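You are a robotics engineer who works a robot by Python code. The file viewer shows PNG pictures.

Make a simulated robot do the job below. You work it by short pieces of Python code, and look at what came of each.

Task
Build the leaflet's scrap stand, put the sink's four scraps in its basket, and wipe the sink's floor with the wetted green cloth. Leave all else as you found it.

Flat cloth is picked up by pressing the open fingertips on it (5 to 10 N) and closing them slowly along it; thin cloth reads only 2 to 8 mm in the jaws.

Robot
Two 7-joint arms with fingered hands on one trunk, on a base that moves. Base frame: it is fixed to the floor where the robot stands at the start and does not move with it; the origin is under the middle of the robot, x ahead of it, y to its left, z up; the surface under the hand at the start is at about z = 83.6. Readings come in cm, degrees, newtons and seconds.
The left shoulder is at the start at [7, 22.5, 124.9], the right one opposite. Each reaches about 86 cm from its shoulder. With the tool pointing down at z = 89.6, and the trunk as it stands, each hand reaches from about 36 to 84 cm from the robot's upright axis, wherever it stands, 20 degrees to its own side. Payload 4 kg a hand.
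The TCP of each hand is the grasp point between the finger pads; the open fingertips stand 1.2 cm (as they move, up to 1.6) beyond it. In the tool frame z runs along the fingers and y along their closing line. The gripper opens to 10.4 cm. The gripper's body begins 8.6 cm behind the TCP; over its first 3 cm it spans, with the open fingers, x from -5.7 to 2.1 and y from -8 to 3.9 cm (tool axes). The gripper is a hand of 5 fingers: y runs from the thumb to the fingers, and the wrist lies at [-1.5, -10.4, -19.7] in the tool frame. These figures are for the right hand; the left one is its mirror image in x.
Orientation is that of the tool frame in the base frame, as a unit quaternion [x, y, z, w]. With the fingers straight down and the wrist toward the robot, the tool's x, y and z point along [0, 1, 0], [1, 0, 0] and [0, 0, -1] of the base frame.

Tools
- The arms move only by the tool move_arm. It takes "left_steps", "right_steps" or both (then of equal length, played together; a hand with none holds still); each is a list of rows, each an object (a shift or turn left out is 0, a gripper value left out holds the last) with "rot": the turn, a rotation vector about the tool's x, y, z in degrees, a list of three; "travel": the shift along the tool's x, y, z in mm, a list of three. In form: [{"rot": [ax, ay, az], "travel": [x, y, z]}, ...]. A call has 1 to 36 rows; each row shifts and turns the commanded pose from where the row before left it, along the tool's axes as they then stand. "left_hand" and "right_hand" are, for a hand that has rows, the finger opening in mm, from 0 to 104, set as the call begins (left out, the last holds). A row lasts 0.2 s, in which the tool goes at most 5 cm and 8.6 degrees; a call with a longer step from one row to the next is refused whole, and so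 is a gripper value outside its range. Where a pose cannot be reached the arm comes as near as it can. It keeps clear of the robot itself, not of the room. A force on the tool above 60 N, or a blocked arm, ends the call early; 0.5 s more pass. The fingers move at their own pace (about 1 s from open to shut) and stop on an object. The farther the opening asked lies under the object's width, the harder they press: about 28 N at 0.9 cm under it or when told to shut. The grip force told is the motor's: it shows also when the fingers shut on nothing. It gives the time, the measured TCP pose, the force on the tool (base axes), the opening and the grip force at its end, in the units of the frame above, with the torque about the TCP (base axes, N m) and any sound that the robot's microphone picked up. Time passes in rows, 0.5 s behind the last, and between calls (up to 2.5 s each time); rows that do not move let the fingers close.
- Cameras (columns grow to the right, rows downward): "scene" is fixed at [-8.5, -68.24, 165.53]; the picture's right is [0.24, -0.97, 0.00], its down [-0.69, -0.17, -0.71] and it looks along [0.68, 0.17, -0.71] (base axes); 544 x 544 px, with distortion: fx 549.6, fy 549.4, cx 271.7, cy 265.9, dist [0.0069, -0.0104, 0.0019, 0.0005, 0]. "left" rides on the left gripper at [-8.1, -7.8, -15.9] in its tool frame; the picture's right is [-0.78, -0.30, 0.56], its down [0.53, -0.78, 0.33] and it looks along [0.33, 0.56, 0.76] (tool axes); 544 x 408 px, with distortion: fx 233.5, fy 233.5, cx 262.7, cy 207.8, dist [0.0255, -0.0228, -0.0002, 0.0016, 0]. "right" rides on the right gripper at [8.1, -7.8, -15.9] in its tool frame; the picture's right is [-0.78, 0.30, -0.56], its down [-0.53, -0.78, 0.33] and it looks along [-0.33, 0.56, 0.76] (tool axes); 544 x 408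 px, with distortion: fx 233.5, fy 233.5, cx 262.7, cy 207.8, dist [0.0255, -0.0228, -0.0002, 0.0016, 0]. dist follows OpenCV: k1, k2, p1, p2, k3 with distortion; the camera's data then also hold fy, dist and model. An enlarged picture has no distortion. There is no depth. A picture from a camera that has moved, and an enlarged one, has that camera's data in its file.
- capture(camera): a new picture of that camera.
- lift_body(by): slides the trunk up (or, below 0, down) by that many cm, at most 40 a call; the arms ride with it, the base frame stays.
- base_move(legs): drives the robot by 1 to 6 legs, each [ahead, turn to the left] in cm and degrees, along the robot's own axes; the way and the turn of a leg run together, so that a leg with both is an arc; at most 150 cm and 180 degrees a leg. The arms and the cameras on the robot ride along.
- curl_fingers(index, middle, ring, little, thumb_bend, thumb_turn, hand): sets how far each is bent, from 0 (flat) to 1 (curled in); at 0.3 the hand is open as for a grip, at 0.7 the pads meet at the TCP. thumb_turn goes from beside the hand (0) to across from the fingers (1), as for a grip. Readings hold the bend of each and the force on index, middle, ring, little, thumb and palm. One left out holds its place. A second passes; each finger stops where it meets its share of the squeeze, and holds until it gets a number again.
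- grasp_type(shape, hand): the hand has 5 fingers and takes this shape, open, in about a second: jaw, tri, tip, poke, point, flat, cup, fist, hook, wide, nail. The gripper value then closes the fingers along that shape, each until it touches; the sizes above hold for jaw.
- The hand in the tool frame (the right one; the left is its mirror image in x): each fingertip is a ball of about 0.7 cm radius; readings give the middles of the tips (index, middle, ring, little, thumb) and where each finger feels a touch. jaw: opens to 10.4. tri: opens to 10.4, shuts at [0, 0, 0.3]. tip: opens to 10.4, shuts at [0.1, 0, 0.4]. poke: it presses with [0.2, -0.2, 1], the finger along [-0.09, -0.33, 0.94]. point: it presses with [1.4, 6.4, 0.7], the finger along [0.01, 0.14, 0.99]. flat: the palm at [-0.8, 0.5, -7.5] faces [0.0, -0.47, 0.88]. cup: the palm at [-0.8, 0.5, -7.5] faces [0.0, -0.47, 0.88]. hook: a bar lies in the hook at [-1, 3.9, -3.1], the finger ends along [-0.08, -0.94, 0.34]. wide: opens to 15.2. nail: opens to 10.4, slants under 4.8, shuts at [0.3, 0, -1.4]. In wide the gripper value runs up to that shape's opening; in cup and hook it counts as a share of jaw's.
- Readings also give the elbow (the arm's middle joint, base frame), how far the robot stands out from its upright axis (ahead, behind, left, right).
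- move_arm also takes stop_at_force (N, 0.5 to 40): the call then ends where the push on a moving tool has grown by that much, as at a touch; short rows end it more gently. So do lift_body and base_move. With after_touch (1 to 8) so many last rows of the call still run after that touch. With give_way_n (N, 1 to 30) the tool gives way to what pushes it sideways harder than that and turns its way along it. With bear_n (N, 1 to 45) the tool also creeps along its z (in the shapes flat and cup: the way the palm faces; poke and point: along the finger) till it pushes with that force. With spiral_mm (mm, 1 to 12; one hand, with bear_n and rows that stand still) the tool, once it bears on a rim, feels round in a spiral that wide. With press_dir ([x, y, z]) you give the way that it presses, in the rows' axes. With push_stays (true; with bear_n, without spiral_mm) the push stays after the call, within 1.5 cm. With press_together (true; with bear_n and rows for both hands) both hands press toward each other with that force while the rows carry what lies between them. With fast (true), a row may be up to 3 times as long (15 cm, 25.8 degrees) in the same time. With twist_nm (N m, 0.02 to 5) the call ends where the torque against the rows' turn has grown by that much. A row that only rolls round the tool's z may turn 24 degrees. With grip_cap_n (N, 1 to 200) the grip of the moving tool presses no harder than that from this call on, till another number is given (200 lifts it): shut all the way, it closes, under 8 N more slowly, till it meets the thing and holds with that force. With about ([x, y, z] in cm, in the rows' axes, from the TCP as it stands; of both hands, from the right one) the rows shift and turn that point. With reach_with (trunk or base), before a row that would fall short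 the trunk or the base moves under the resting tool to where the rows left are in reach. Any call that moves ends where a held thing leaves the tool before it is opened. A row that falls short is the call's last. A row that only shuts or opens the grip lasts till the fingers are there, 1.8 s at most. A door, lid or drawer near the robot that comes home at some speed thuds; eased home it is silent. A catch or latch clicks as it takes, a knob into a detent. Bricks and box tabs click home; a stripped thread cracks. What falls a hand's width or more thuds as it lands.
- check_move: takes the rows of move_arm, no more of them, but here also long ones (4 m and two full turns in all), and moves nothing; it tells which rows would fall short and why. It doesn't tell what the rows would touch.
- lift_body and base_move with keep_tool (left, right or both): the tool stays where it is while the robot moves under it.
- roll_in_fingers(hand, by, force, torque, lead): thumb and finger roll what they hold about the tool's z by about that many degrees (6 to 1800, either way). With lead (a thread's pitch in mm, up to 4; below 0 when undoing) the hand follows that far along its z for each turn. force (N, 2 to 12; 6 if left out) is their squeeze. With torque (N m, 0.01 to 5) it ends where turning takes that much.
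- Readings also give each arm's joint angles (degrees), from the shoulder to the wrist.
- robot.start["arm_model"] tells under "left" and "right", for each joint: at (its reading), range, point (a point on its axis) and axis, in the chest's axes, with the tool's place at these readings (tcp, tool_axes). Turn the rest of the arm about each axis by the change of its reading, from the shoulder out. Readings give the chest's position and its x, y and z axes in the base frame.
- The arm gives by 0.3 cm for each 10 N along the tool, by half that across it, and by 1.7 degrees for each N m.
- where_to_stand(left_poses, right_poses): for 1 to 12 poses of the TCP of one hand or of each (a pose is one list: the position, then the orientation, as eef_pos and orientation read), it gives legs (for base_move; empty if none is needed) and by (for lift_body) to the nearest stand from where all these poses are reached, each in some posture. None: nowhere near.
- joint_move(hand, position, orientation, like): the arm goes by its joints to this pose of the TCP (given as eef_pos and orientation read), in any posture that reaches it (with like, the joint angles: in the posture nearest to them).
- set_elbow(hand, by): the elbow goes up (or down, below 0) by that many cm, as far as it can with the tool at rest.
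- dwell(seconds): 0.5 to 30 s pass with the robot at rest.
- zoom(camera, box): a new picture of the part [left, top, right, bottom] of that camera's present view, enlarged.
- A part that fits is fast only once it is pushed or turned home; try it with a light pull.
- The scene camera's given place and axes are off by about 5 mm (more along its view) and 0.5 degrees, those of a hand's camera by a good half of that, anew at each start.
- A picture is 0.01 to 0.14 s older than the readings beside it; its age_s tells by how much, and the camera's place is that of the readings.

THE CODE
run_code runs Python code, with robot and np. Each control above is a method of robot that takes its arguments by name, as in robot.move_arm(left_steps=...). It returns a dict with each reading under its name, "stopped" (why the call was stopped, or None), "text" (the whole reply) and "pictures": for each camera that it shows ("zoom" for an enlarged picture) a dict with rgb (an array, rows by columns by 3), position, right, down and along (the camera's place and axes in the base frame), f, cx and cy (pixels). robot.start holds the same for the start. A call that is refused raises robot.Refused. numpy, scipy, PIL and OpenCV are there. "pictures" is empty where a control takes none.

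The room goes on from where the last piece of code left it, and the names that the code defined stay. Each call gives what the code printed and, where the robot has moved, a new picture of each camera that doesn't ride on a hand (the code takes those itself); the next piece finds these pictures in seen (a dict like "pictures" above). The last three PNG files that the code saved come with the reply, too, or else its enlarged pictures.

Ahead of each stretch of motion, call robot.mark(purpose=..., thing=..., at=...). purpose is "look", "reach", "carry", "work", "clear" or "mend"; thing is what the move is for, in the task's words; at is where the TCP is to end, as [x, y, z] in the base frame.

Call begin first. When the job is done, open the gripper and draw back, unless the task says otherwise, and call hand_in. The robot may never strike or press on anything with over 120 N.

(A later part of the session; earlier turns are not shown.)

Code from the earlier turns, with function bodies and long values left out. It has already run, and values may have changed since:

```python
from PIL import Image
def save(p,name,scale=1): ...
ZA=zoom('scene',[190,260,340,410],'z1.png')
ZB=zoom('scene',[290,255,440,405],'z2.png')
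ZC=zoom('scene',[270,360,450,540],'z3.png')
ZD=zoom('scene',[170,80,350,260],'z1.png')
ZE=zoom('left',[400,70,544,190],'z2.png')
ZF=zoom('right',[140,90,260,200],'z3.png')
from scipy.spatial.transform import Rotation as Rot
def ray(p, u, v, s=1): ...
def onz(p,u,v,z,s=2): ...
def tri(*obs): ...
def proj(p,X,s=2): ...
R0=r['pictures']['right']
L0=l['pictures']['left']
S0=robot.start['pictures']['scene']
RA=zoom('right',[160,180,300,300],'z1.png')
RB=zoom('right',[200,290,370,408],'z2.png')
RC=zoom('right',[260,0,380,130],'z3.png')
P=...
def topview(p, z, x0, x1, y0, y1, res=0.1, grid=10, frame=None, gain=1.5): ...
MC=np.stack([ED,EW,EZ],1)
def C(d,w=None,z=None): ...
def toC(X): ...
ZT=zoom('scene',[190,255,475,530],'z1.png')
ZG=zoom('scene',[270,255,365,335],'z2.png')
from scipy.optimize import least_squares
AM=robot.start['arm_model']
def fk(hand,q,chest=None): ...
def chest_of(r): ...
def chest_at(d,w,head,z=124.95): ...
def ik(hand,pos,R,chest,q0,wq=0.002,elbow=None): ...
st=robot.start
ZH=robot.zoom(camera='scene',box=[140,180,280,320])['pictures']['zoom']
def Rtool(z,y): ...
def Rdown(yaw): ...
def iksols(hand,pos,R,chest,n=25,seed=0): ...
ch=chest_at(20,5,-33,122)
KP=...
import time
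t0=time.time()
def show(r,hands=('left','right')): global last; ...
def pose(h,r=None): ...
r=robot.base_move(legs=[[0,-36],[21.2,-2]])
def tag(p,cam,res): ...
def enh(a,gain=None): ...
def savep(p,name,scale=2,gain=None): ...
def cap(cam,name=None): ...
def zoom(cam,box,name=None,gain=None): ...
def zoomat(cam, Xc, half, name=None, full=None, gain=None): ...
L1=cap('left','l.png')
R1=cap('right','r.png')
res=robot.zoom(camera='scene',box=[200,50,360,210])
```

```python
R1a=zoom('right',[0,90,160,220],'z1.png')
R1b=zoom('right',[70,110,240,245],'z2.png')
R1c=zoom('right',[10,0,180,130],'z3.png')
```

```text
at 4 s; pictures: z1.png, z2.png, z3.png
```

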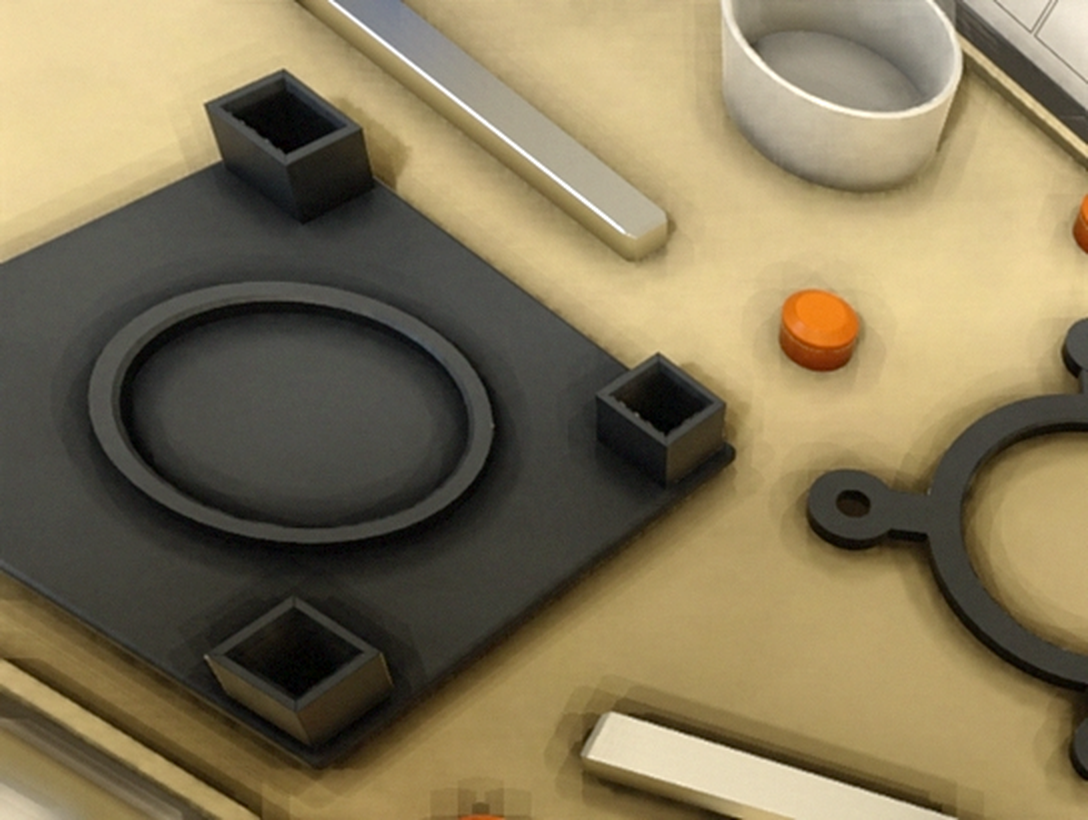

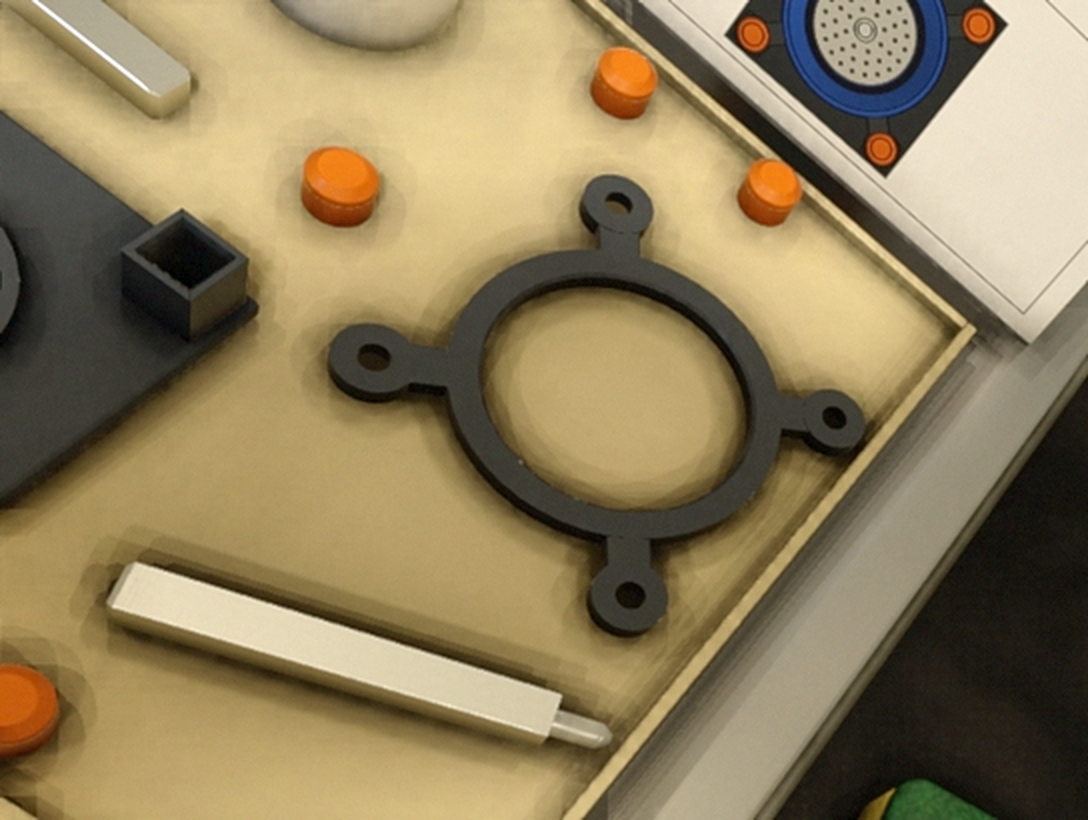

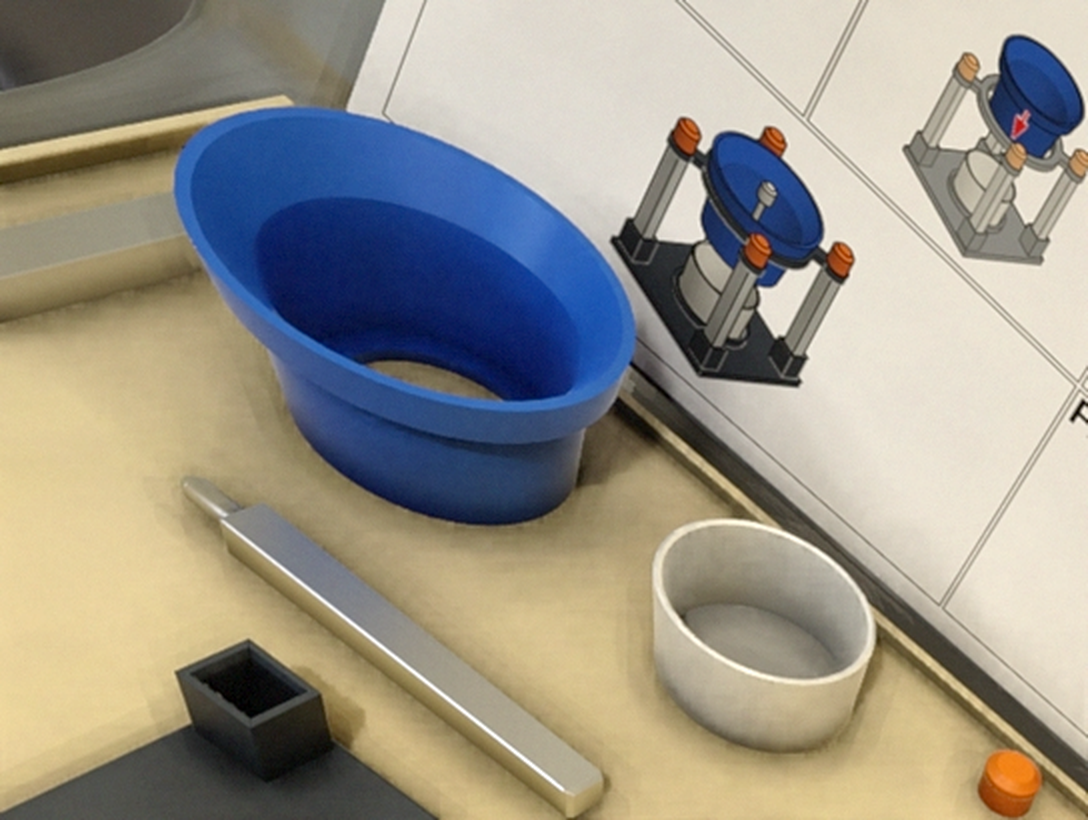

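```python
L1a=zoom('left',[320,185,480,305],'z1.png')
L1b=zoom('left',[384,285,544,408],'z2.png')
L1c=zoom('left',[404,140,544,290],'z3.png')
```

```text
at 4 s; pictures: z1.png, z2.png, z3.png
```

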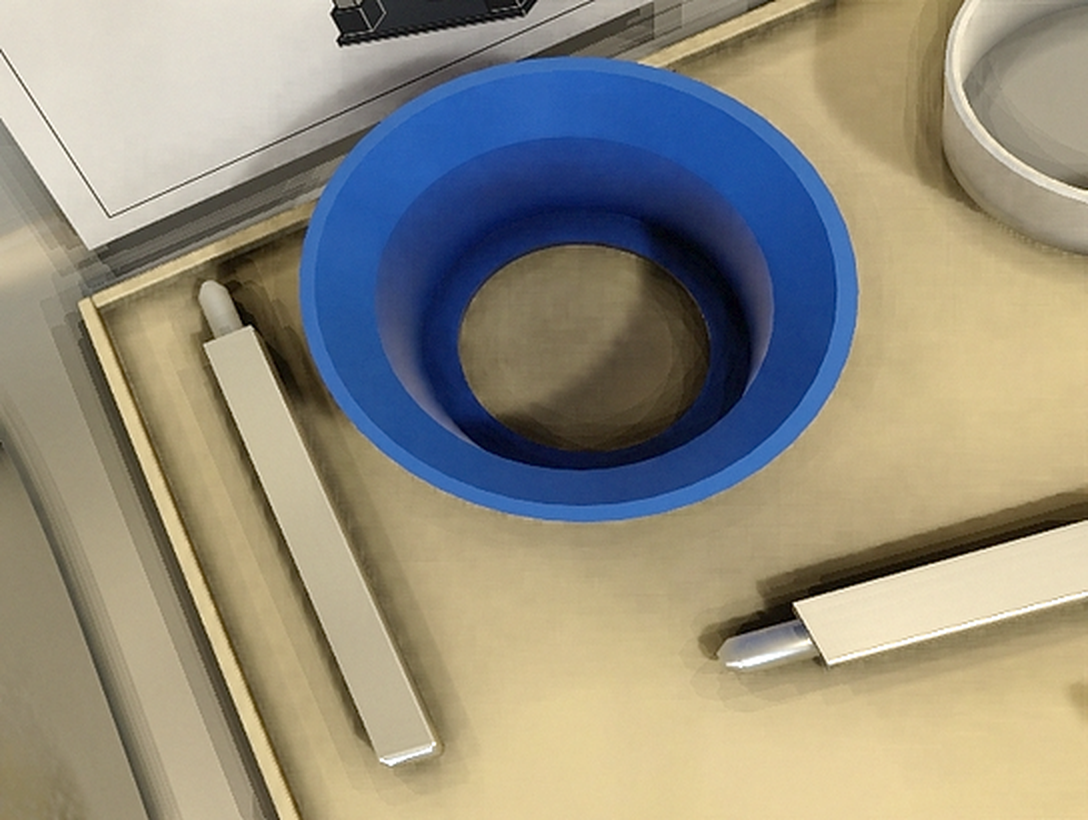

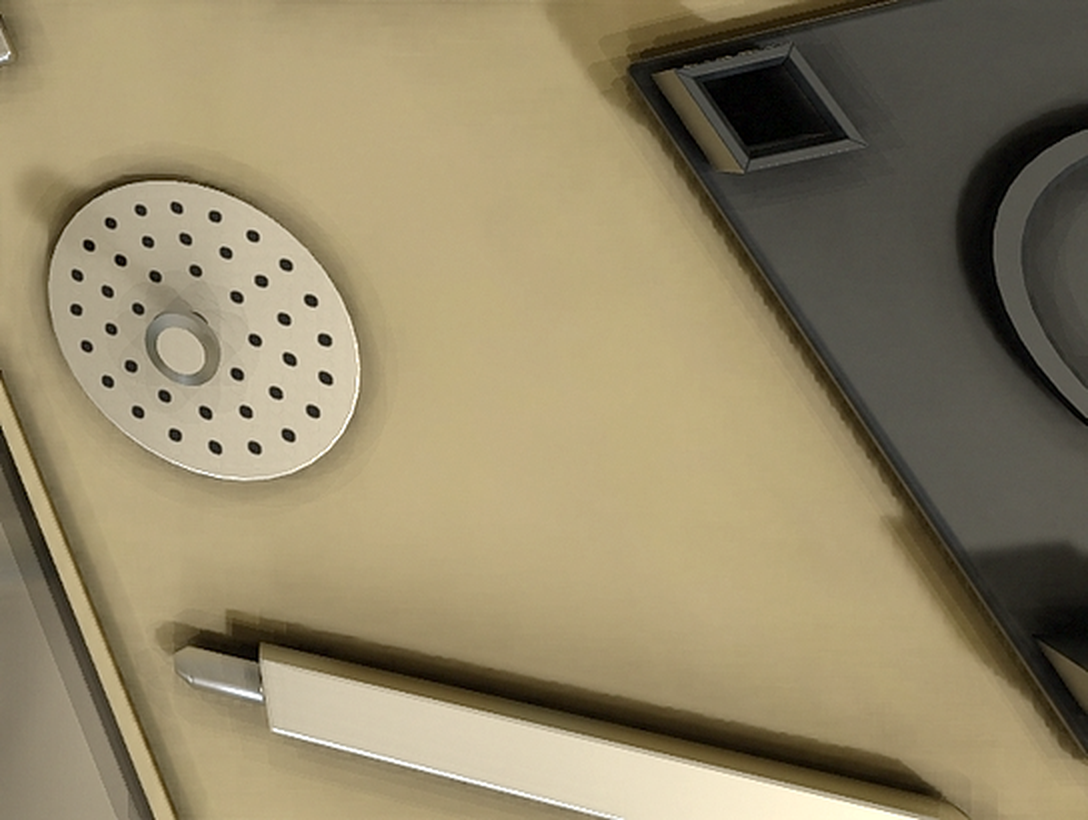

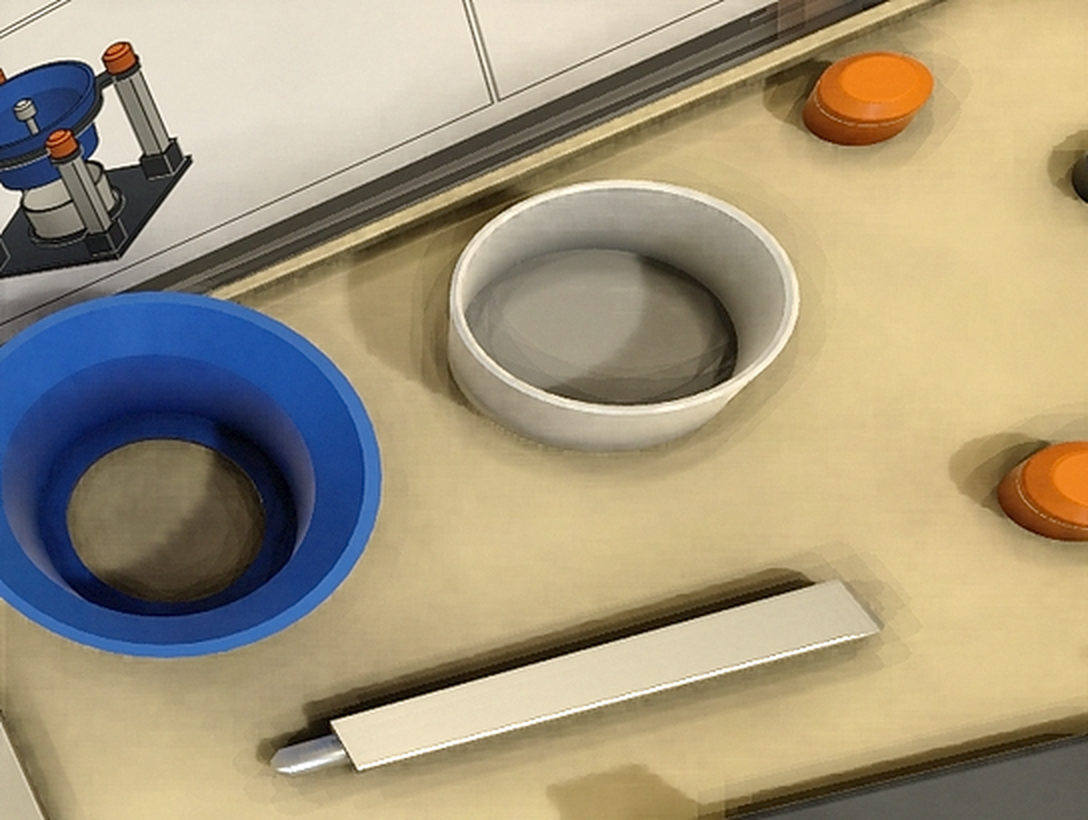

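```python
OBS=[]
def add(p,**kw):
    for k,(u,v) in kw.items(): OBS.append((k,p,u,v))
def addsock(p,n,pts):
    for i,uv in enumerate(pts):
        if uv is not None: OBS.append((n+str(i+1),p,uv[0],uv[1]))
for k in ['knob','trayNL','A1','A2','sNL1','sNL2','sNL3','sNL4','sFL1','sFL2','sFL3','sFL4','h1','h2','h3','h4','cap1','cap4','levertip','drain']:
    for p,u,v in P[k]: OBS.append((k,p,u,v))
addsock(R1a,'sFL',[(205,104),(283,69),(362,128),(286,165)])
addsock(R1a,'sFR',[(596,396),(658,354),(725,404),(665,447)])
addsock(R1a,'sNR',[(205,656),(295,597),(384,655),(298,714)])
add(R1a,cap2=(820,316),h1=(852,502))
add(R1b,h1=(374,356),h2=(618,203),h3=(834,417),h4=(630,595),cap2=(342,172),cap3=(626,70),cap4=(773,180),Dsf=(562,695),Dbf=(134,563))
addsock(R1b,'sFR',[(122,252),(183,210),(249,261),(188,303)])
addsock(R1c,'sFL',[(177,671),(248,640),(321,694),(251,728)])
add(R1c,Csn=(222,520),Csf=(264,503),lfBL=(386,114),lfX=(807,120),lfDiv=(944,607))
add(L1a,lfBL=(111,216),Csf=(793,604),Csn=(828,664),Bbl=(379,758),Bbr=(435,741))
addsock(L1b,'sFL',[(744,172),(676,69),(793,44),(866,145)])
add(L1b,knob=(181,349),A2=(263,658),A1=(272,730))
add(L1c,cap3=(885,81),lfDiv=(495,102),Csf=(331,721),Csn=(357,769))
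add(ZB,lfBL=(330,85),lfDiv=(787,575),lfX=(979,312),cap2=(441,878),cap3=(819,789),cap4=(986,947),Csn=(70,504),Csf=(110,486))
addsock(ZB,'sFR',[(203,932),(269,900),(313,959),(246,992)])
addsock(ZA,'sFR',[(928,900),(993,866),(1038,926),(972,959)])
add(ZA,Csn=(795,467),Csf=(835,449),Bbl=(646,253),Bbr=(666,276))
addsock(ZC,'sNR',[None,(58,266),(92,316),(34,346)])
add(ZC,Dsf=(539,650),Dbf=(226,416))
addsock(RB,'sNR',[None,None,(286,415),(224,458)]); add(RB,Dbf=(351,490))
CAL={'scene':np.zeros(6),'left':np.zeros(6),'right':np.zeros(6)}; VIEW={}
def corrected(p,cal=None,view=None):
    cal=cal or CAL; view=VIEW if view is None else view
    c=cal[p['cam']]; q=dict(p); A=np.stack([p['right'],p['down'],p['along']],1).astype(float)
    if '_A' not in p:
        U,_,Vt=np.linalg.svd(A); p['_A']=U@Vt
    A=p['_A']; pos=np.array(p['position'],float)+A@c[:3]; A=A@Rot.from_rotvec(np.radians(c[3:])).as_matrix()
    if p['view'] in view:
        v=view[p['view']]; Rv=Rot.from_rotvec(np.radians(v[3:])).as_matrix(); t=p['tool'][0]
        pos=t+Rv@(pos-t)+v[:3]; A=Rv@A
    q['position']=pos; q['right'],q['down'],q['along']=A.T; return q
def BA(verbose=True,sv=(0.05,0.08)):
    global PTS
    names=sorted({o[0] for o in OBS if len({oo[1]['view'] for oo in OBS if oo[0]==o[0]})>1})
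    obs=[o for o in OBS if o[0] in names]
    views=sorted({o[1]['view'] for o in obs if o[1]['cam']!='scene'})
    pics={}
    for o in obs: pics.setdefault(id(o[1]),(o[1],[],[]))[1].append(names.index(o[0])); pics[id(o[1])][2].append(o[2:])
    X0=np.array([tri(*[(corrected(o[1]),o[2],o[3]) for o in obs if o[0]==n])[0] for n in names])
    def unpack(x):
        cal={k:x[6*i:6*i+6] for i,k in enumerate(['scene','left','right'])}
        vw={k:x[18+6*i:24+6*i] for i,k in enumerate(views)}
        return cal,vw,x[18+6*len(views):].reshape(-1,3)
    def f(x,ret=False):
        cal,vw,X=unpack(x); e=[]; lab=[]
        for p,idx,uv in pics.values():
            d=proj(corrected(p,cal,vw),X[idx])-np.array(uv); e.append(d.ravel()/1.5); lab+=[(names[i],p['view'],dd) for i,dd in zip(idx,d)]
        if ret: return lab
        e.append(cal['scene']/np.array([.4,.4,.7,.4,.4,.4]))
        for k in ('left','right'): e.append(cal[k]/np.array([.22,.22,.35,.25,.25,.25]))
        for k in views: e.append(vw[k]/np.array([sv[0]]*3+[sv[1]]*3))
        return np.concatenate(e)
    x0=np.concatenate([CAL['scene'],CAL['left'],CAL['right']]+[VIEW.get(v,np.zeros(6)) for v in views]+[X0.ravel()])
    s=least_squares(f,x0,loss='soft_l1',f_scale=2.0,max_nfev=30)
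    cal,vw,X=unpack(s.x); CAL.update(cal); VIEW.update(vw); PTS={n:toC(x) for n,x in zip(names,X)}
    lab=f(s.x,True); print('rms px',np.sqrt(np.mean([l[2]@l[2] for l in lab])))
    for l in lab:
        if np.linalg.norm(l[2])>3.5: print('  big',l)
    cov=np.linalg.inv(s.jac.T@s.jac); sd=np.sqrt(np.diag(cov))
    for i,k in enumerate(['scene','left','right']): print(k,CAL[k],'sd',sd[6*i:6*i+6])
    if verbose:
        for v in views: print(v,VIEW[v])
        for n in names: print(n,PTS[n],end='; ')
    print('pt sd',np.median(sd[18+6*len(views):].reshape(-1,3),0))
BA()
```

```text
rms px 33.537378347320995
  big ('sFL1', 'scene', array([ 1.98, -3.73]))
  big ('sNR3', 'scene', array([3.17, 1.8 ]))
  big ('lfX', 'right4.0', array([4.86, 3.06]))
  big ('lfX', 'scene', array([-302.5 , -207.81]))
scene [-0.55  0.22 -0.34 -0.12  0.05 -0.44] sd [0.24 0.23 0.25 0.13 0.15 0.14]
left [ 0.21 -0.03  0.04 -0.11 -0.01  0.02] sd [0.19 0.17 0.29 0.18 0.22 0.14]
right [ 0.21 -0.08 -0.61  0.04 -0.15 -0.03] sd [0.15 0.14 0.25 0.14 0.14 0.12]
left0 [-0.    0.   -0.    0.01  0.    0.  ]
left4.0 [-0.01 -0.01 -0.    0.    0.    0.01]
right0 [ 0.01 -0.02 -0.01 -0.01 -0.03  0.03]
right4.0 [ 0.    0.01  0.03  0.05  0.02 -0.02]
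A1 [66.5   5.82 85.96]; A2 [67.62  5.42 86.01]; Bbl [79.61  6.18 85.69]; Bbr [79.57  4.97 85.96]; Csf [80.16 -2.18 85.94]; Csn [78.99 -2.16 85.9 ]; Dbf [ 68.74 -20.32  85.75]; Dsf [ 71.98 -29.63  85.87]; cap1 [ 64.67 -20.83  86.3 ]; cap2 [ 80.11 -16.36  86.53]; cap3 [ 89.52 -18.77  86.32]; cap4 [ 90.06 -24.1   86.18]; drain [82.12 31.59 64.93]; h1 [ 76.79 -20.14  85.43]; h2 [ 85.9  -21.29  85.42]; h3 [ 84.71 -30.4   85.47]; h4 [ 75.63 -29.25  85.48]; knob [73.31  3.86 90.09]; levertip [104.83  33.02  94.98]; lfBL [93.48  6.82 85.88]; lfDiv [ 93.33 -13.17  85.85]; lfX [92.64 -6.85 97.57]; sFL1 [74.11 -6.22 87.77]; sFL2 [75.89 -6.22 87.75]; sFL3 [75.88 -8.02 87.76]; sFL4 [74.1  -7.99 87.74]; sFR1 [ 73.92 -15.48  87.94]; sFR2 [ 75.78 -15.42  87.77]; sFR3 [ 75.8  -17.17  87.68]; sFR4 [ 74.01 -17.12  87.65]; sNL1 [65.03 -6.14 87.75]; sNL2 [66.71 -6.15 87.72]; sNL3 [66.76 -7.91 87.75]; sNL4 [64.98 -7.88 87.84]; sNR2 [ 66.73 -15.19  87.47]; sNR3 [ 66.7  -17.1   87.69]; sNR4 [ 64.86 -17.08  87.76]; trayNL [63.18  8.79 85.22]; pt sd [0.26 0.18 0.35]
at 4 s; pictures: none, as the robot has not moved
```

```python
OBS=[o for o in OBS if o[0]!='lfX']
BA(False)
TH=np.linspace(0,2*np.pi,361)
def circ(d,w,z,r,th=TH): return np.stack([d+r*np.cos(th),w+r*np.sin(th),np.full_like(th,z)],1)
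def pj(p,Xc,s=2): return proj(corrected(p),np.atleast_2d(Xc)@MC.T,s)
def dist2curve(uv,pts):
    out=[]
    a=uv[:-1];b=uv[1:];ab=b-a;L=(ab**2).sum(1)+1e-9
    for q in pts:
        t=np.clip(((q-a)*ab).sum(1)/L,0,1); dd=np.linalg.norm(a+ab*t[:,None]-q,axis=1); i=dd.argmin()
        out.append(dd[i]*np.sign(ab[i,0]*(q-a[i])[1]-ab[i,1]*(q-a[i])[0]))
    return np.array(out)
def fitcirc(x0,obs,fix=None):
    def f(x):
        e=[dist2curve(pj(p,circ(*x)),np.array(pts,float)) for p,pts in obs]
        if fix: e.append([200*(x[i]-v) for i,v in fix.items()])
        return np.concatenate(e)
    s=least_squares(f,x0); return s.x,np.abs(s.fun).max()
def T(*obs):
    X,e=tri(*[(corrected(p),u,v) for p,u,v in obs]); return toC(X),e
def Z(p,u,v,z): return toC(onz(corrected(p),u,v,z))
CIR={'cup':([86.5,-12,89,2.8],[(ZB,[(431,565),(540,486),(669,590),(570,672)]),(R1c,[(653,568),(728,518),(875,628),(798,685)]),(L1c,[(451,295),(625,180),(799,297),(630,414)])]),
'cupbot':([86.5,-12,84.8,2.8],[(ZB,[(540,751),(470,728),(610,728)]),(R1c,[(790,750),(700,718),(840,730)]),(L1c,[(610,450),(500,426),(690,434)])]),
'basket':([86,-1,90,4.6],[(ZG,[(419,468),(695,280),(998,515),(715,708)]),(R1c,[(175,185),(298,107),(636,335),(515,411)]),(L1a,[(301,285),(572,56),(858,290),(587,521)])]),
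'baskbot':([86,-1,84.8,3.5],[(ZG,[(695,865),(540,815),(840,812)]),(R1c,[(495,524),(340,468),(560,503)]),(RA,[(838,330),(925,444)])]),
'seatout':([70.4,-11.6,86,3.3],[(R1a,[(89,395),(268,281),(494,422),(325,543)]),(ZA,[(565,888),(699,768),(843,886),(710,1009)])]),
'seatin':([70.4,-11.6,86,2.9],[(R1a,[(120,399),(270,301),(466,420),(320,527)]),(ZA,[(584,886),(700,784),(825,884),(708,991)])]),
'ringout':([80.8,-25.3,85.4,4.6],[(R1b,[(445,372),(580,249),(781,418),(660,541)]),(ZC,[(524,345),(688,205),(886,395),(730,531)])]),
'ringin':([80.8,-25.3,85.4,3.8],[(R1b,[(481,375),(595,278),(749,412),(642,510)]),(ZC,[(557,342),(692,235),(854,392),(722,497)])]),
'disc':([73.3,3.9,85,2.8],[(L1b,[(49,280),(165,180),(361,372),(245,481)]),(ZA,[(373,415),(486,333),(598,418),(486,502)]),(RA,[(454,268),(532,190),(635,300),(557,384)])])}
for k,(x0,o) in CIR.items(): print(k,*fitcirc(x0,o))
print('B shoulder',Z(L1a,205,343,85.95),Z(L1a,252,325,85.95),'B bottom',Z(L1a,379,758,85.95),Z(L1a,435,741,85.95),'pin',Z(L1a,208,281,85.35))
print('rim inner',Z(L1a,93,300,85.7),Z(L1a,298,810,85.7),'outer',Z(L1a,80,301,85.7))
print('tray corner',T((L1a,80,301),(ZB,250,84),(R1c,288,96)),T((ZA,50,440),(RA,152,187)))
print('C bottom',Z(L1c,836,579,85.95),Z(L1c,871,629,85.95),'pin',Z(L1c,272,763,85.35))
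print('leaflet TL',T((L1,453,124),(S0,826,277),(R0,843,271)),'BL',T((L1a,90,251),(ZB,300,85)))
print('lid knob',Z(R1,382,702,88),Z(R1,382,702,91))
```

```text
rms px 1.4017214293832578
  big ('sFL1', 'scene', array([ 1.42, -3.55]))
scene [-0.23  0.41 -0.48 -0.02 -0.06 -0.4 ] sd [0.23 0.24 0.25 0.13 0.15 0.14]
left [ 0.15 -0.08  0.33 -0.08 -0.07 -0.  ] sd [0.18 0.17 0.29 0.17 0.22 0.14]
right [ 0.11 -0.07 -0.4   0.16 -0.09 -0.02] sd [0.15 0.14 0.25 0.15 0.13 0.12]
pt sd [0.26 0.18 0.36]
cup [ 87.   -11.45  87.97   2.89] 1.6369172321717211
cupbot [ 86.96 -11.43  84.68   2.76] 3.3624288639926307
basket [86.73 -1.1  90.    4.69] 0.9381120837103909
baskbot [86.71 -1.09 84.38  3.31] 2.8907880526928804
seatout [ 70.7  -11.41  85.46   3.28] 1.2521876309003293
seatin [ 70.58 -11.56  85.72   2.81] 1.824408568669545
ringout [ 81.12 -25.25  84.81   4.81] 0.7790753478282865
ringin [ 81.3  -25.15  84.44   3.9 ] 2.5452647016992582
disc [73.53  4.04 84.81  2.95] 3.132050031846922
B shoulder [89.58  6.1  85.95] [89.55  4.93 85.95] B bottom [79.83  6.28 85.95] [79.84  5.1  85.95] pin [91.22  5.51 85.35]
rim inner [91.84  8.25 85.7 ] [79.33  8.31 85.7 ] outer [91.95  8.57 85.7 ]
tray corner (array([92.27,  8.72, 84.92]), [0.01, 0.04, 0.04]) (array([63.34,  8.98, 84.89]), [0.0, 0.0])
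C bottom [ 80.2  -11.74  85.95] [ 79.11 -11.63  85.95] pin [79.92 -0.41 85.35]
leaflet TL (array([109.12,   7.87, 110.6 ]), [0.08, 0.01, 0.07]) BL (array([93.49,  8.01, 84.82]), [0.01, 0.01])
lid knob [ 59.52 -43.95  88.  ] [ 59.41 -42.84  91.  ]
at 4 s; pictures: none, as the robot has not moved
```

```python
ch=chest_of(last)
q0=np.array(last['right_joint angles'])
for tgt in [(80,-16,102),(76,-22,104)]:
    q1,ep,er=ik('right',C(tgt),Rdown(10),ch,[25,35,-20,100,35,-75,20],elbow=101); print(q1.round(0),ep,er)
    for s in np.linspace(0,1,7):
        t,Rt,pts,_=fk('right',q0+(q1-q0)*s,ch); print('  ',toC(t).round(1),'z',toC(Rt[:,2]),'elbow',toC(pts[3]).round(0))
print(robot.joint_move.__doc__)
```

```text
[ 33.  27. -11. 111.  28. -99.  17.] 0.00039651396203722915 0.0014907104011639613
   [ 66.9 -37.5 108.7] z [ 0. -0. -1.] elbow [ 36. -37. 152.]
   [ 72.  -38.4 106.7] z [ 0.2  -0.05 -0.98] elbow [ 35. -45. 144.]
   [ 76.4 -37.9 105.2] z [ 0.32 -0.1  -0.94] elbow [ 35. -50. 134.]
   [ 79.7 -36.  103.7] z [ 0.35 -0.14 -0.93] elbow [ 37. -51. 123.]
   [ 81.5 -31.8 102.3] z [ 0.29 -0.13 -0.95] elbow [ 41. -48. 113.]
   [ 81.8 -25.  101.4] z [ 0.16 -0.08 -0.98] elbow [ 45. -41. 105.]
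   [ 80. -16. 102.] z [-0.  0. -1.] elbow [ 50. -31. 101.]
[  27.   33.   -0.  119.   36. -103.   14.] 0.0004615858086977397 0.0010924834795967894
   [ 66.9 -37.5 108.7] z [ 0. -0. -1.] elbow [ 36. -37. 152.]
   [ 71.9 -37.1 107. ] z [ 0.19 -0.05 -0.98] elbow [ 35. -45. 144.]
   [ 75.9 -36.2 106.4] z [ 0.31 -0.11 -0.94] elbow [ 35. -50. 135.]
   [ 78.5 -34.7 106.1] z [ 0.34 -0.15 -0.93] elbow [ 36. -51. 125.]
   [ 79.3 -32.2 105.5] z [ 0.29 -0.15 -0.95] elbow [ 39. -49. 115.]
   [ 78.4 -28.  104.6] z [ 0.16 -0.09 -0.98] elbow [ 43. -43. 107.]
   [ 76. -22. 104.] z [-0.  0. -1.] elbow [ 47. -35. 101.]
None
at 4 s; pictures: none, as the robot has not moved
```

```python
def quat(R): return [float(x) for x in Rot.from_matrix(R).as_quat()]
def L(x): return [float(v) for v in x]
CMD={h:pose(h) for h in ('left','right')}
def mark(purpose,thing,atC): robot.mark(purpose=purpose,thing=thing,at=L(np.round(C(atC),1)))
mark('reach','cup',(86.9,-11.5,86.8))
r=robot.grasp_type(shape='tri',hand='right'); print(r['right_fingertips'],r['right_bend'])
q1,ep,er=ik('right',C(80,-16,102),Rdown(10),ch,[35,35,-25,108,30,-90,25],elbow=104)
r=robot.joint_move(hand='right',position=L(C(80,-16,102)),orientation=quat(Rdown(10)),like=L(q1)); show(r); print(q1.round(0))
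R2=cap('right','r.png')
```

```text
[[0.8, 5.86, 0.31], [-0.86, 5.86, 0.36], [-2.46, -0.68, -5.3], [-3.63, -0.84, -5.59], [0.01, -5.84, 0.13]] [0.31, 0.3, 0.93, 0.92, 0.3, 0.97]
t 8.9 stopped None base [16.75, -13.59, -38.7] chest [17.09, -12.97, 124.86]
left C [ 83.15   9.2  109.39] y [ 0.99  0.11 -0.  ] z [-0.  0. -1.] F [-0.07  0.35 -0.8 ] T [ 0.01  0.04 -0.01] w 10.37 g 0.0 ff [0.0, 0.0, 0.1, 0.0, 0.0, 0.0]
   q [62.0, -0.5, -40.8, 85.1, 16.2, -104.3, 42.2] elbow [ 55.42  27.82 110.62]
right C [ 79.95 -16.08 102.05] y [ 0.98  0.18 -0.  ] z [-0.   -0.01 -1.  ] F [0.49 0.78 0.7 ] T [-0.01 -0.04 -0.02] w 10.2 g 0.1 ff [0.0, 0.0, 0.0, 0.1, 0.0, 0.0]
   q [38.7, 41.0, -25.8, 111.5, 38.9, -91.2, 30.2] elbow [ 50.17 -37.64 106.15]
[ 36.  36. -20. 111.  35. -94.  25.]
at 9 s; pictures: scene, r.png
```

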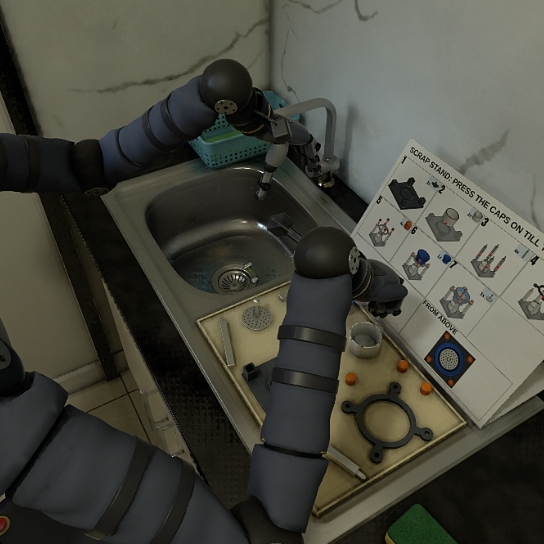

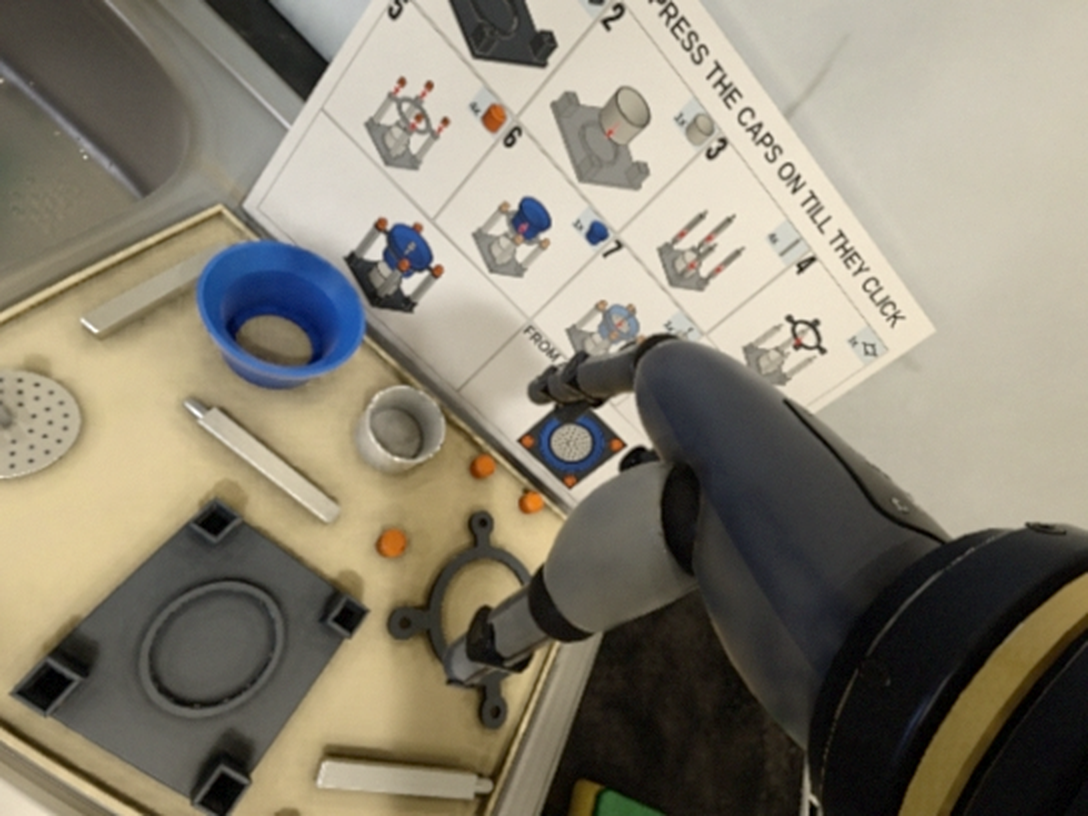

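```python
R2a=zoom('right',[0,240,220,408],'z1.png')
R2b=zoom('right',[130,180,290,330],'z2.png')
R2c=zoom('right',[30,90,190,225],'z3.png')
```

```text
at 9 s; pictures: z1.png, z2.png, z3.png
```

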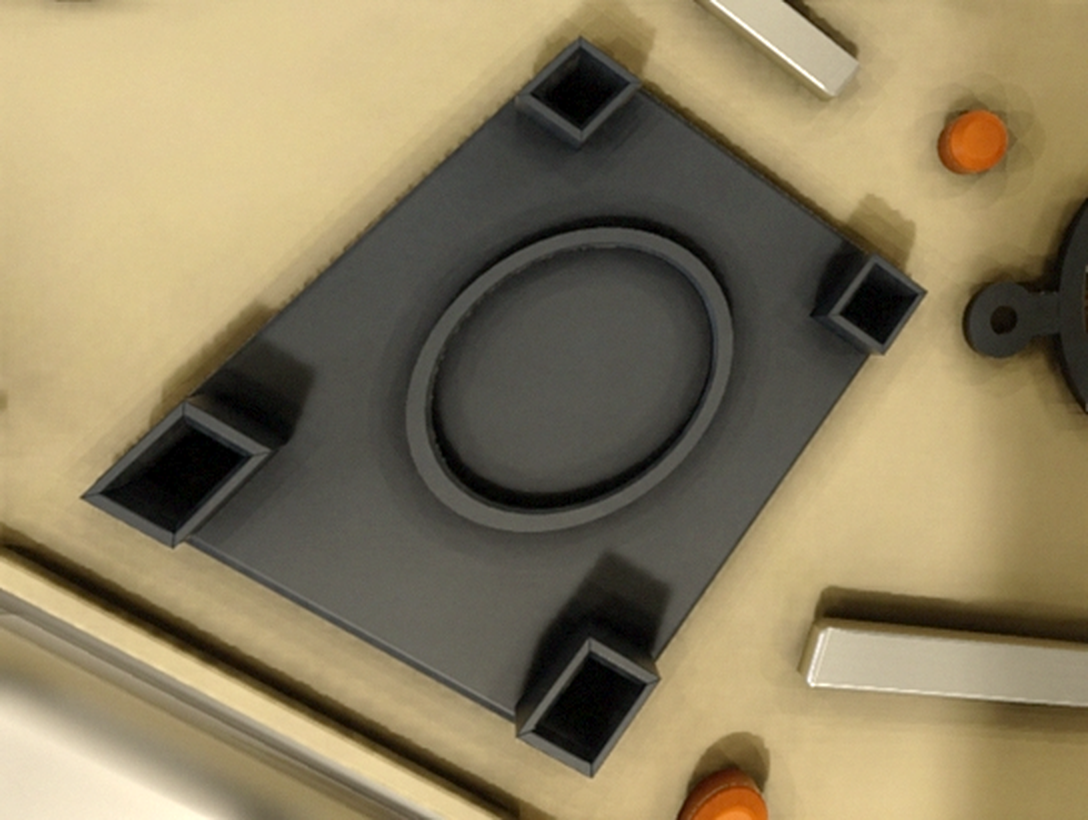

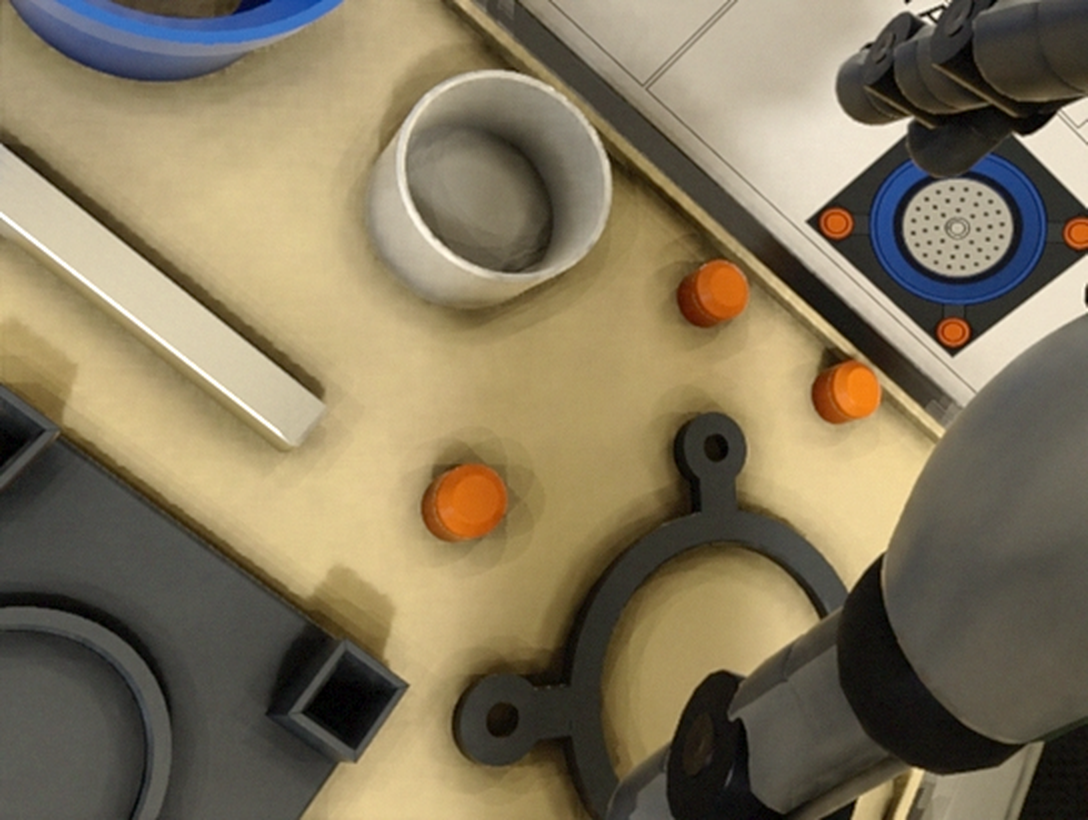

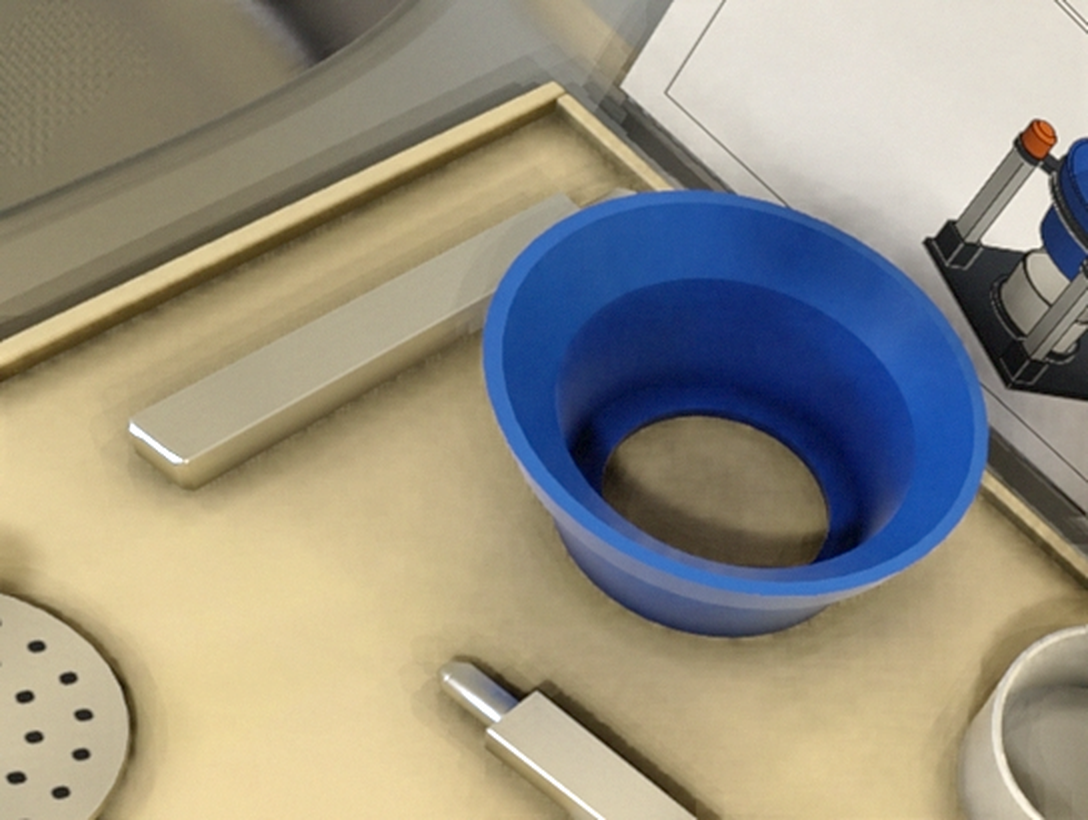

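```python
addsock(R2a,'sFL',[(519,93),(581,37),(640,84),(581,143)])
addsock(R2a,'sFR',[(827,316),(870,255),(927,292),(885,354)])
addsock(R2a,'sNL',[(81,496),(184,403),(273,450),(174,547)])
addsock(R2a,'sNR',[(518,735),(590,638),(659,679),(592,777)])
add(R2a,h1=(1004,319))
add(R2b,h1=(503,720),h2=(716,447),cap2=(475,497),cap3=(723,286),cap4=(856,388),lfDiv=(647,88))
addsock(R2b,'sFR',[(288,712),(344,640),(409,686),(356,763)])
add(R2c,lfBL=(666,93),Csn=(488,730),Csf=(538,690),trayFL=(555,82),Bsl=(561,192))
add(L1a,trayFL=(80,301),Bsl=(205,343)); add(ZB,trayFL=(250,84)); add(ZG,trayFL=(624,215))
OBS=[o for o in OBS if o[0] not in('Bbl','Bbr')]
BA()
CIR['cup'][1].append((R2b,[(396,160),(490,70),(612,185),(520,279)]))
CIR['cupbot'][1].append((R2b,[(366,205),(460,307),(390,270)]))
CIR['seatout'][1].append((R2a,[(406,415),(612,227),(733,342),(532,531)]))
CIR['seatin'][1].append((R2a,[(431,405),(605,243),(712,342),(536,509)]))
CIR['basket'][1].append((R2c,[(483,345),(680,190),(989,430),(780,595)]))
CIR['baskbot'][1].append((R2c,[(725,637),(600,592)]))
print()
for k,(x0,o) in CIR.items(): print(k,*fitcirc(x0,o))
```

```text
rms px 1.5335833201428675
  big ('sFL1', 'scene', array([ 2.14, -3.75]))
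  big ('sNR3', 'right4.0', array([-3.58, -2.01]))
  big ('sFR2', 'right8.9', array([ 4.34, -0.56]))
  big ('cap3', 'right8.9', array([2.84, 3.84]))
scene [-0.12  0.37 -0.55 -0.01 -0.07 -0.46] sd [0.19 0.23 0.21 0.12 0.13 0.13]
left [ 0.1  -0.15  0.54 -0.09 -0.21 -0.04] sd [0.17 0.15 0.25 0.16 0.21 0.13]
right [ 0.09 -0.16 -0.23  0.19 -0.06 -0.04] sd [0.15 0.13 0.21 0.13 0.12 0.11]
left0 [-0. -0. -0. -0.  0. -0.]
left4.0 [ 0.01 -0.01 -0.01  0.01 -0.02  0.02]
right0 [ 0.02  0.01 -0.01  0.03 -0.02  0.06]
right4.0 [0.01 0.02 0.02 0.02 0.01 0.01]
right8.9 [-0.02 -0.02  0.   -0.02  0.01 -0.06]
A1 [66.88  6.2  85.32]; A2 [68.01  5.8  85.37]; Bsl [89.98  6.39 85.3 ]; Csf [80.69 -1.86 85.29]; Csn [79.51 -1.83 85.25]; Dbf [ 69.18 -20.19  85.06]; Dsf [ 72.48 -29.58  85.13]; cap1 [ 65.07 -20.71  85.61]; cap2 [ 80.85 -16.03  85.53]; cap3 [ 90.18 -18.56  85.64]; cap4 [ 90.73 -23.96  85.48]; drain [82.59 32.25 64.21]; h1 [ 77.29 -20.01  84.8 ]; h2 [ 86.48 -21.16  84.79]; h3 [ 85.33 -30.35  84.78]; h4 [ 76.16 -29.2   84.78]; knob [73.75  4.22 89.5 ]; levertip [105.51  33.69  94.53]; lfBL [94.13  7.29 85.23]; lfDiv [ 94.   -12.93  85.21]; sFL1 [74.58 -5.94 87.12]; sFL2 [76.37 -5.95 87.1 ]; sFL3 [76.36 -7.75 87.11]; sFL4 [74.57 -7.73 87.09]; sFR1 [ 74.53 -15.15  86.98]; sFR2 [ 76.29 -15.19  87.05]; sFR3 [ 76.3  -17.    87.03]; sFR4 [ 74.48 -16.97  87.05]; sNL1 [65.36 -5.86 87.17]; sNL2 [67.11 -5.88 87.07]; sNL3 [67.16 -7.68 87.11]; sNL4 [65.36 -7.65 87.2 ]; sNR1 [ 65.26 -15.09  87.04]; sNR2 [ 67.06 -15.13  87.06]; sNR3 [ 67.07 -16.93  87.06]; sNR4 [ 65.25 -16.92  87.08]; trayFL [92.58  8.99 84.61]; trayNL [63.5   9.17 84.62]; pt sd [0.16 0.13 0.27]

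cup [ 87.29 -11.3   87.71   2.9 ] 2.4419063461853097
cupbot [ 87.26 -11.29  84.39   2.76] 3.2193187414579048
basket [87.   -0.91 89.75  4.72] 1.0922324963736363
baskbot [86.96 -0.89 84.2   3.38] 3.6083466266747473
seatout [ 70.84 -11.41  85.43   3.28] 1.3932092190249878
seatin [ 70.83 -11.39  85.36   2.83] 2.2182304091157166
ringout [ 81.38 -25.19  84.57   4.83] 0.8242402845542794
ringin [ 81.56 -25.09  84.2    3.92] 2.5679676951134085
disc [73.74  4.23 84.54  2.96] 3.100237426303657
at 9 s; pictures: none, as the robot has not moved
```

```python
from scipy.spatial.transform import Slerp
from scipy.ndimage import gaussian_filter1d
def dense(p0,R0,wps,blend=2.5,vmax=3.5,wmax=7.0):
    ps=[np.array(p0,float)]+[C(w[0]) for w in wps]; Rs=[R0]
    for w in wps: Rs.append(Rs[-1] if (len(w)<2 or w[1] is None) else w[1])
    seg=[max(np.linalg.norm(ps[i+1]-ps[i])/vmax,np.degrees(Rot.from_matrix(Rs[i].T@Rs[i+1]).magnitude())/wmax,1e-4) for i in range(len(wps))]
    S=np.concatenate([[0],np.cumsum(seg)]); ds=0.01; s=np.linspace(0,S[-1],max(int(S[-1]/ds),20)+1); ds=s[1]
    Pp=np.stack([np.interp(s,S,np.array(ps)[:,k]) for k in range(3)],1)
    Q=Slerp(S,Rot.from_matrix(np.array(Rs)))(np.clip(s,0,S[-1])).as_quat()
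    for i in range(1,len(Q)):
        if Q[i]@Q[i-1]<0: Q[i]*=-1
    if len(wps)>1 and blend>0:
        sg=blend/vmax/2/ds; n=min(int(4*sg),len(s)-1); A=np.hstack([Pp,Q])
        ext=np.vstack([2*A[0]-A[n:0:-1],A,2*A[-1]-A[-2:-n-2:-1]])
        A=gaussian_filter1d(ext,sg,axis=0,mode='nearest')[n:n+len(s)]; A[0]=np.hstack([Pp[0],Q[0]]); A[-1]=np.hstack([Pp[-1],Q[-1]])
        Pp,Q=A[:,:3],A[:,3:]/np.linalg.norm(A[:,3:],axis=1)[:,None]
    return s,Pp,Q
def sample(dn,n=None,ease=True):
    s,Pp,Q=dn; ramp=2.0 if ease else 0
    n=n or max(int(np.ceil(s[-1]+ramp*0.9)),2 if ease else 1)
    t=(np.arange(n)+0.5)
    v=np.minimum(1,np.minimum(t/max(ramp*0.8,1e-6),(n-t)/max(ramp*1.0,1e-6))) if ease else np.ones(n)
    u=np.cumsum(v)/v.sum()*s[-1]
    P_=np.stack([np.interp(u,s,Pp[:,k]) for k in range(3)],1); Q_=np.stack([np.interp(u,s,Q[:,k]) for k in range(4)],1)
    return list(zip(P_,Rot.from_quat(Q_).as_matrix()))
def torows(p,R,poses):
    rows=[]
    for p1,R1_ in poses:
        rows.append({'travel':L(R.T@(p1-p)*10),'rot':L(np.degrees(Rot.from_matrix(R.T@R1_).as_rotvec()))}); p,R=p1,R1_
    return rows
def plan(left=None,right=None,n=None,ease=True,**kw):
    dn={h:dense(*CMD[h],w,**kw) for h,w in (('left',left),('right',right)) if w}
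    n=n or max(len(sample(d,None,ease)) for d in dn.values())
    return {h:sample(d,n,ease) for h,d in dn.items()}
def check(pl):
    r=robot.check_move(**{h+'_steps':torows(*CMD[h],ps) for h,ps in pl.items()}); print(r['text'])
def run(pl,lw=None,rw=None,still=0,quiet=False,**kw):
    a={h+'_steps':torows(*CMD[h],ps)+[{'travel':[0,0,0],'rot':[0,0,0]}]*still for h,ps in pl.items()}
    if lw is not None: a['left_hand']=lw
    if rw is not None: a['right_hand']=rw
    r=robot.move_arm(**a,**kw)
    global last; last=r
    if not quiet: show(r,tuple(pl.keys()))
    for h,ps in pl.items():
        m=pose(h,r); e=m[0]-ps[-1][0]; er=np.degrees(Rot.from_matrix(m[1]@ps[-1][1].T).as_rotvec())
        if not quiet: print('   err',toC(e),toC(er),'rows',len(ps))
        CMD[h]=m if (r['stopped'] or 'bear_n' in kw or 'give_way_n' in kw or np.linalg.norm(e)>0.6) else ps[-1]
    return r
def grip(hand,w,n=1,**kw):
    return run({hand:[CMD[hand]]*n},**{hand[0]+'w':w},**kw)
CMD['right']=(C(80,-16,102),Rdown(10))
CUP=np.array([87.27,-11.3])
pl=plan(right=[((*CUP,93),Rdown(5)),((*CUP,87.4),Rdown(5))]); check(pl)
r=run(pl,rw=76); print(r['right_fingertips'])
R3=cap('right','r.png')
```

```text
every row is in reach
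right fingertips at the last pose, as now bent (base frame): [[58.7, -72.8, 87.1], [57.7, -74.2, 87.0], [51.6, -71.2, 92.9], [50.8, -71.9, 93.5], [49.1, -65.8, 87.2]]
t 10.7 stopped None base [16.75, -13.59, -38.7] chest [17.07, -12.96, 124.86]
right C [ 87.41 -11.43  87.22] y [ 1.    0.09 -0.  ] z [-0. -0. -1.] F [ 0.07  0.21 -0.4 ] T [-0.01 -0.01 -0.02] w 7.63 g 0.1 ff [0.0, 0.0, 0.0, 0.0, 0.1, 0.0]
   q [36.7, 27.2, -35.2, 85.2, 22.5, -70.6, 31.6] elbow [ 51.46 -30.5  102.2 ]
   >> right joints allow a turn about the tool's z of: [110.0, -100.0]
   err [ 0.14 -0.13 -0.18] [-0.07  0.15  0.05] rows 7
[[0.9, 4.56, 0.45], [-0.81, 4.47, 0.38], [-2.5, -0.68, -5.66], [-3.64, -0.77, -6.2], [0.04, -4.62, 0.33]]
at 11 s; pictures: scene, r.png
```

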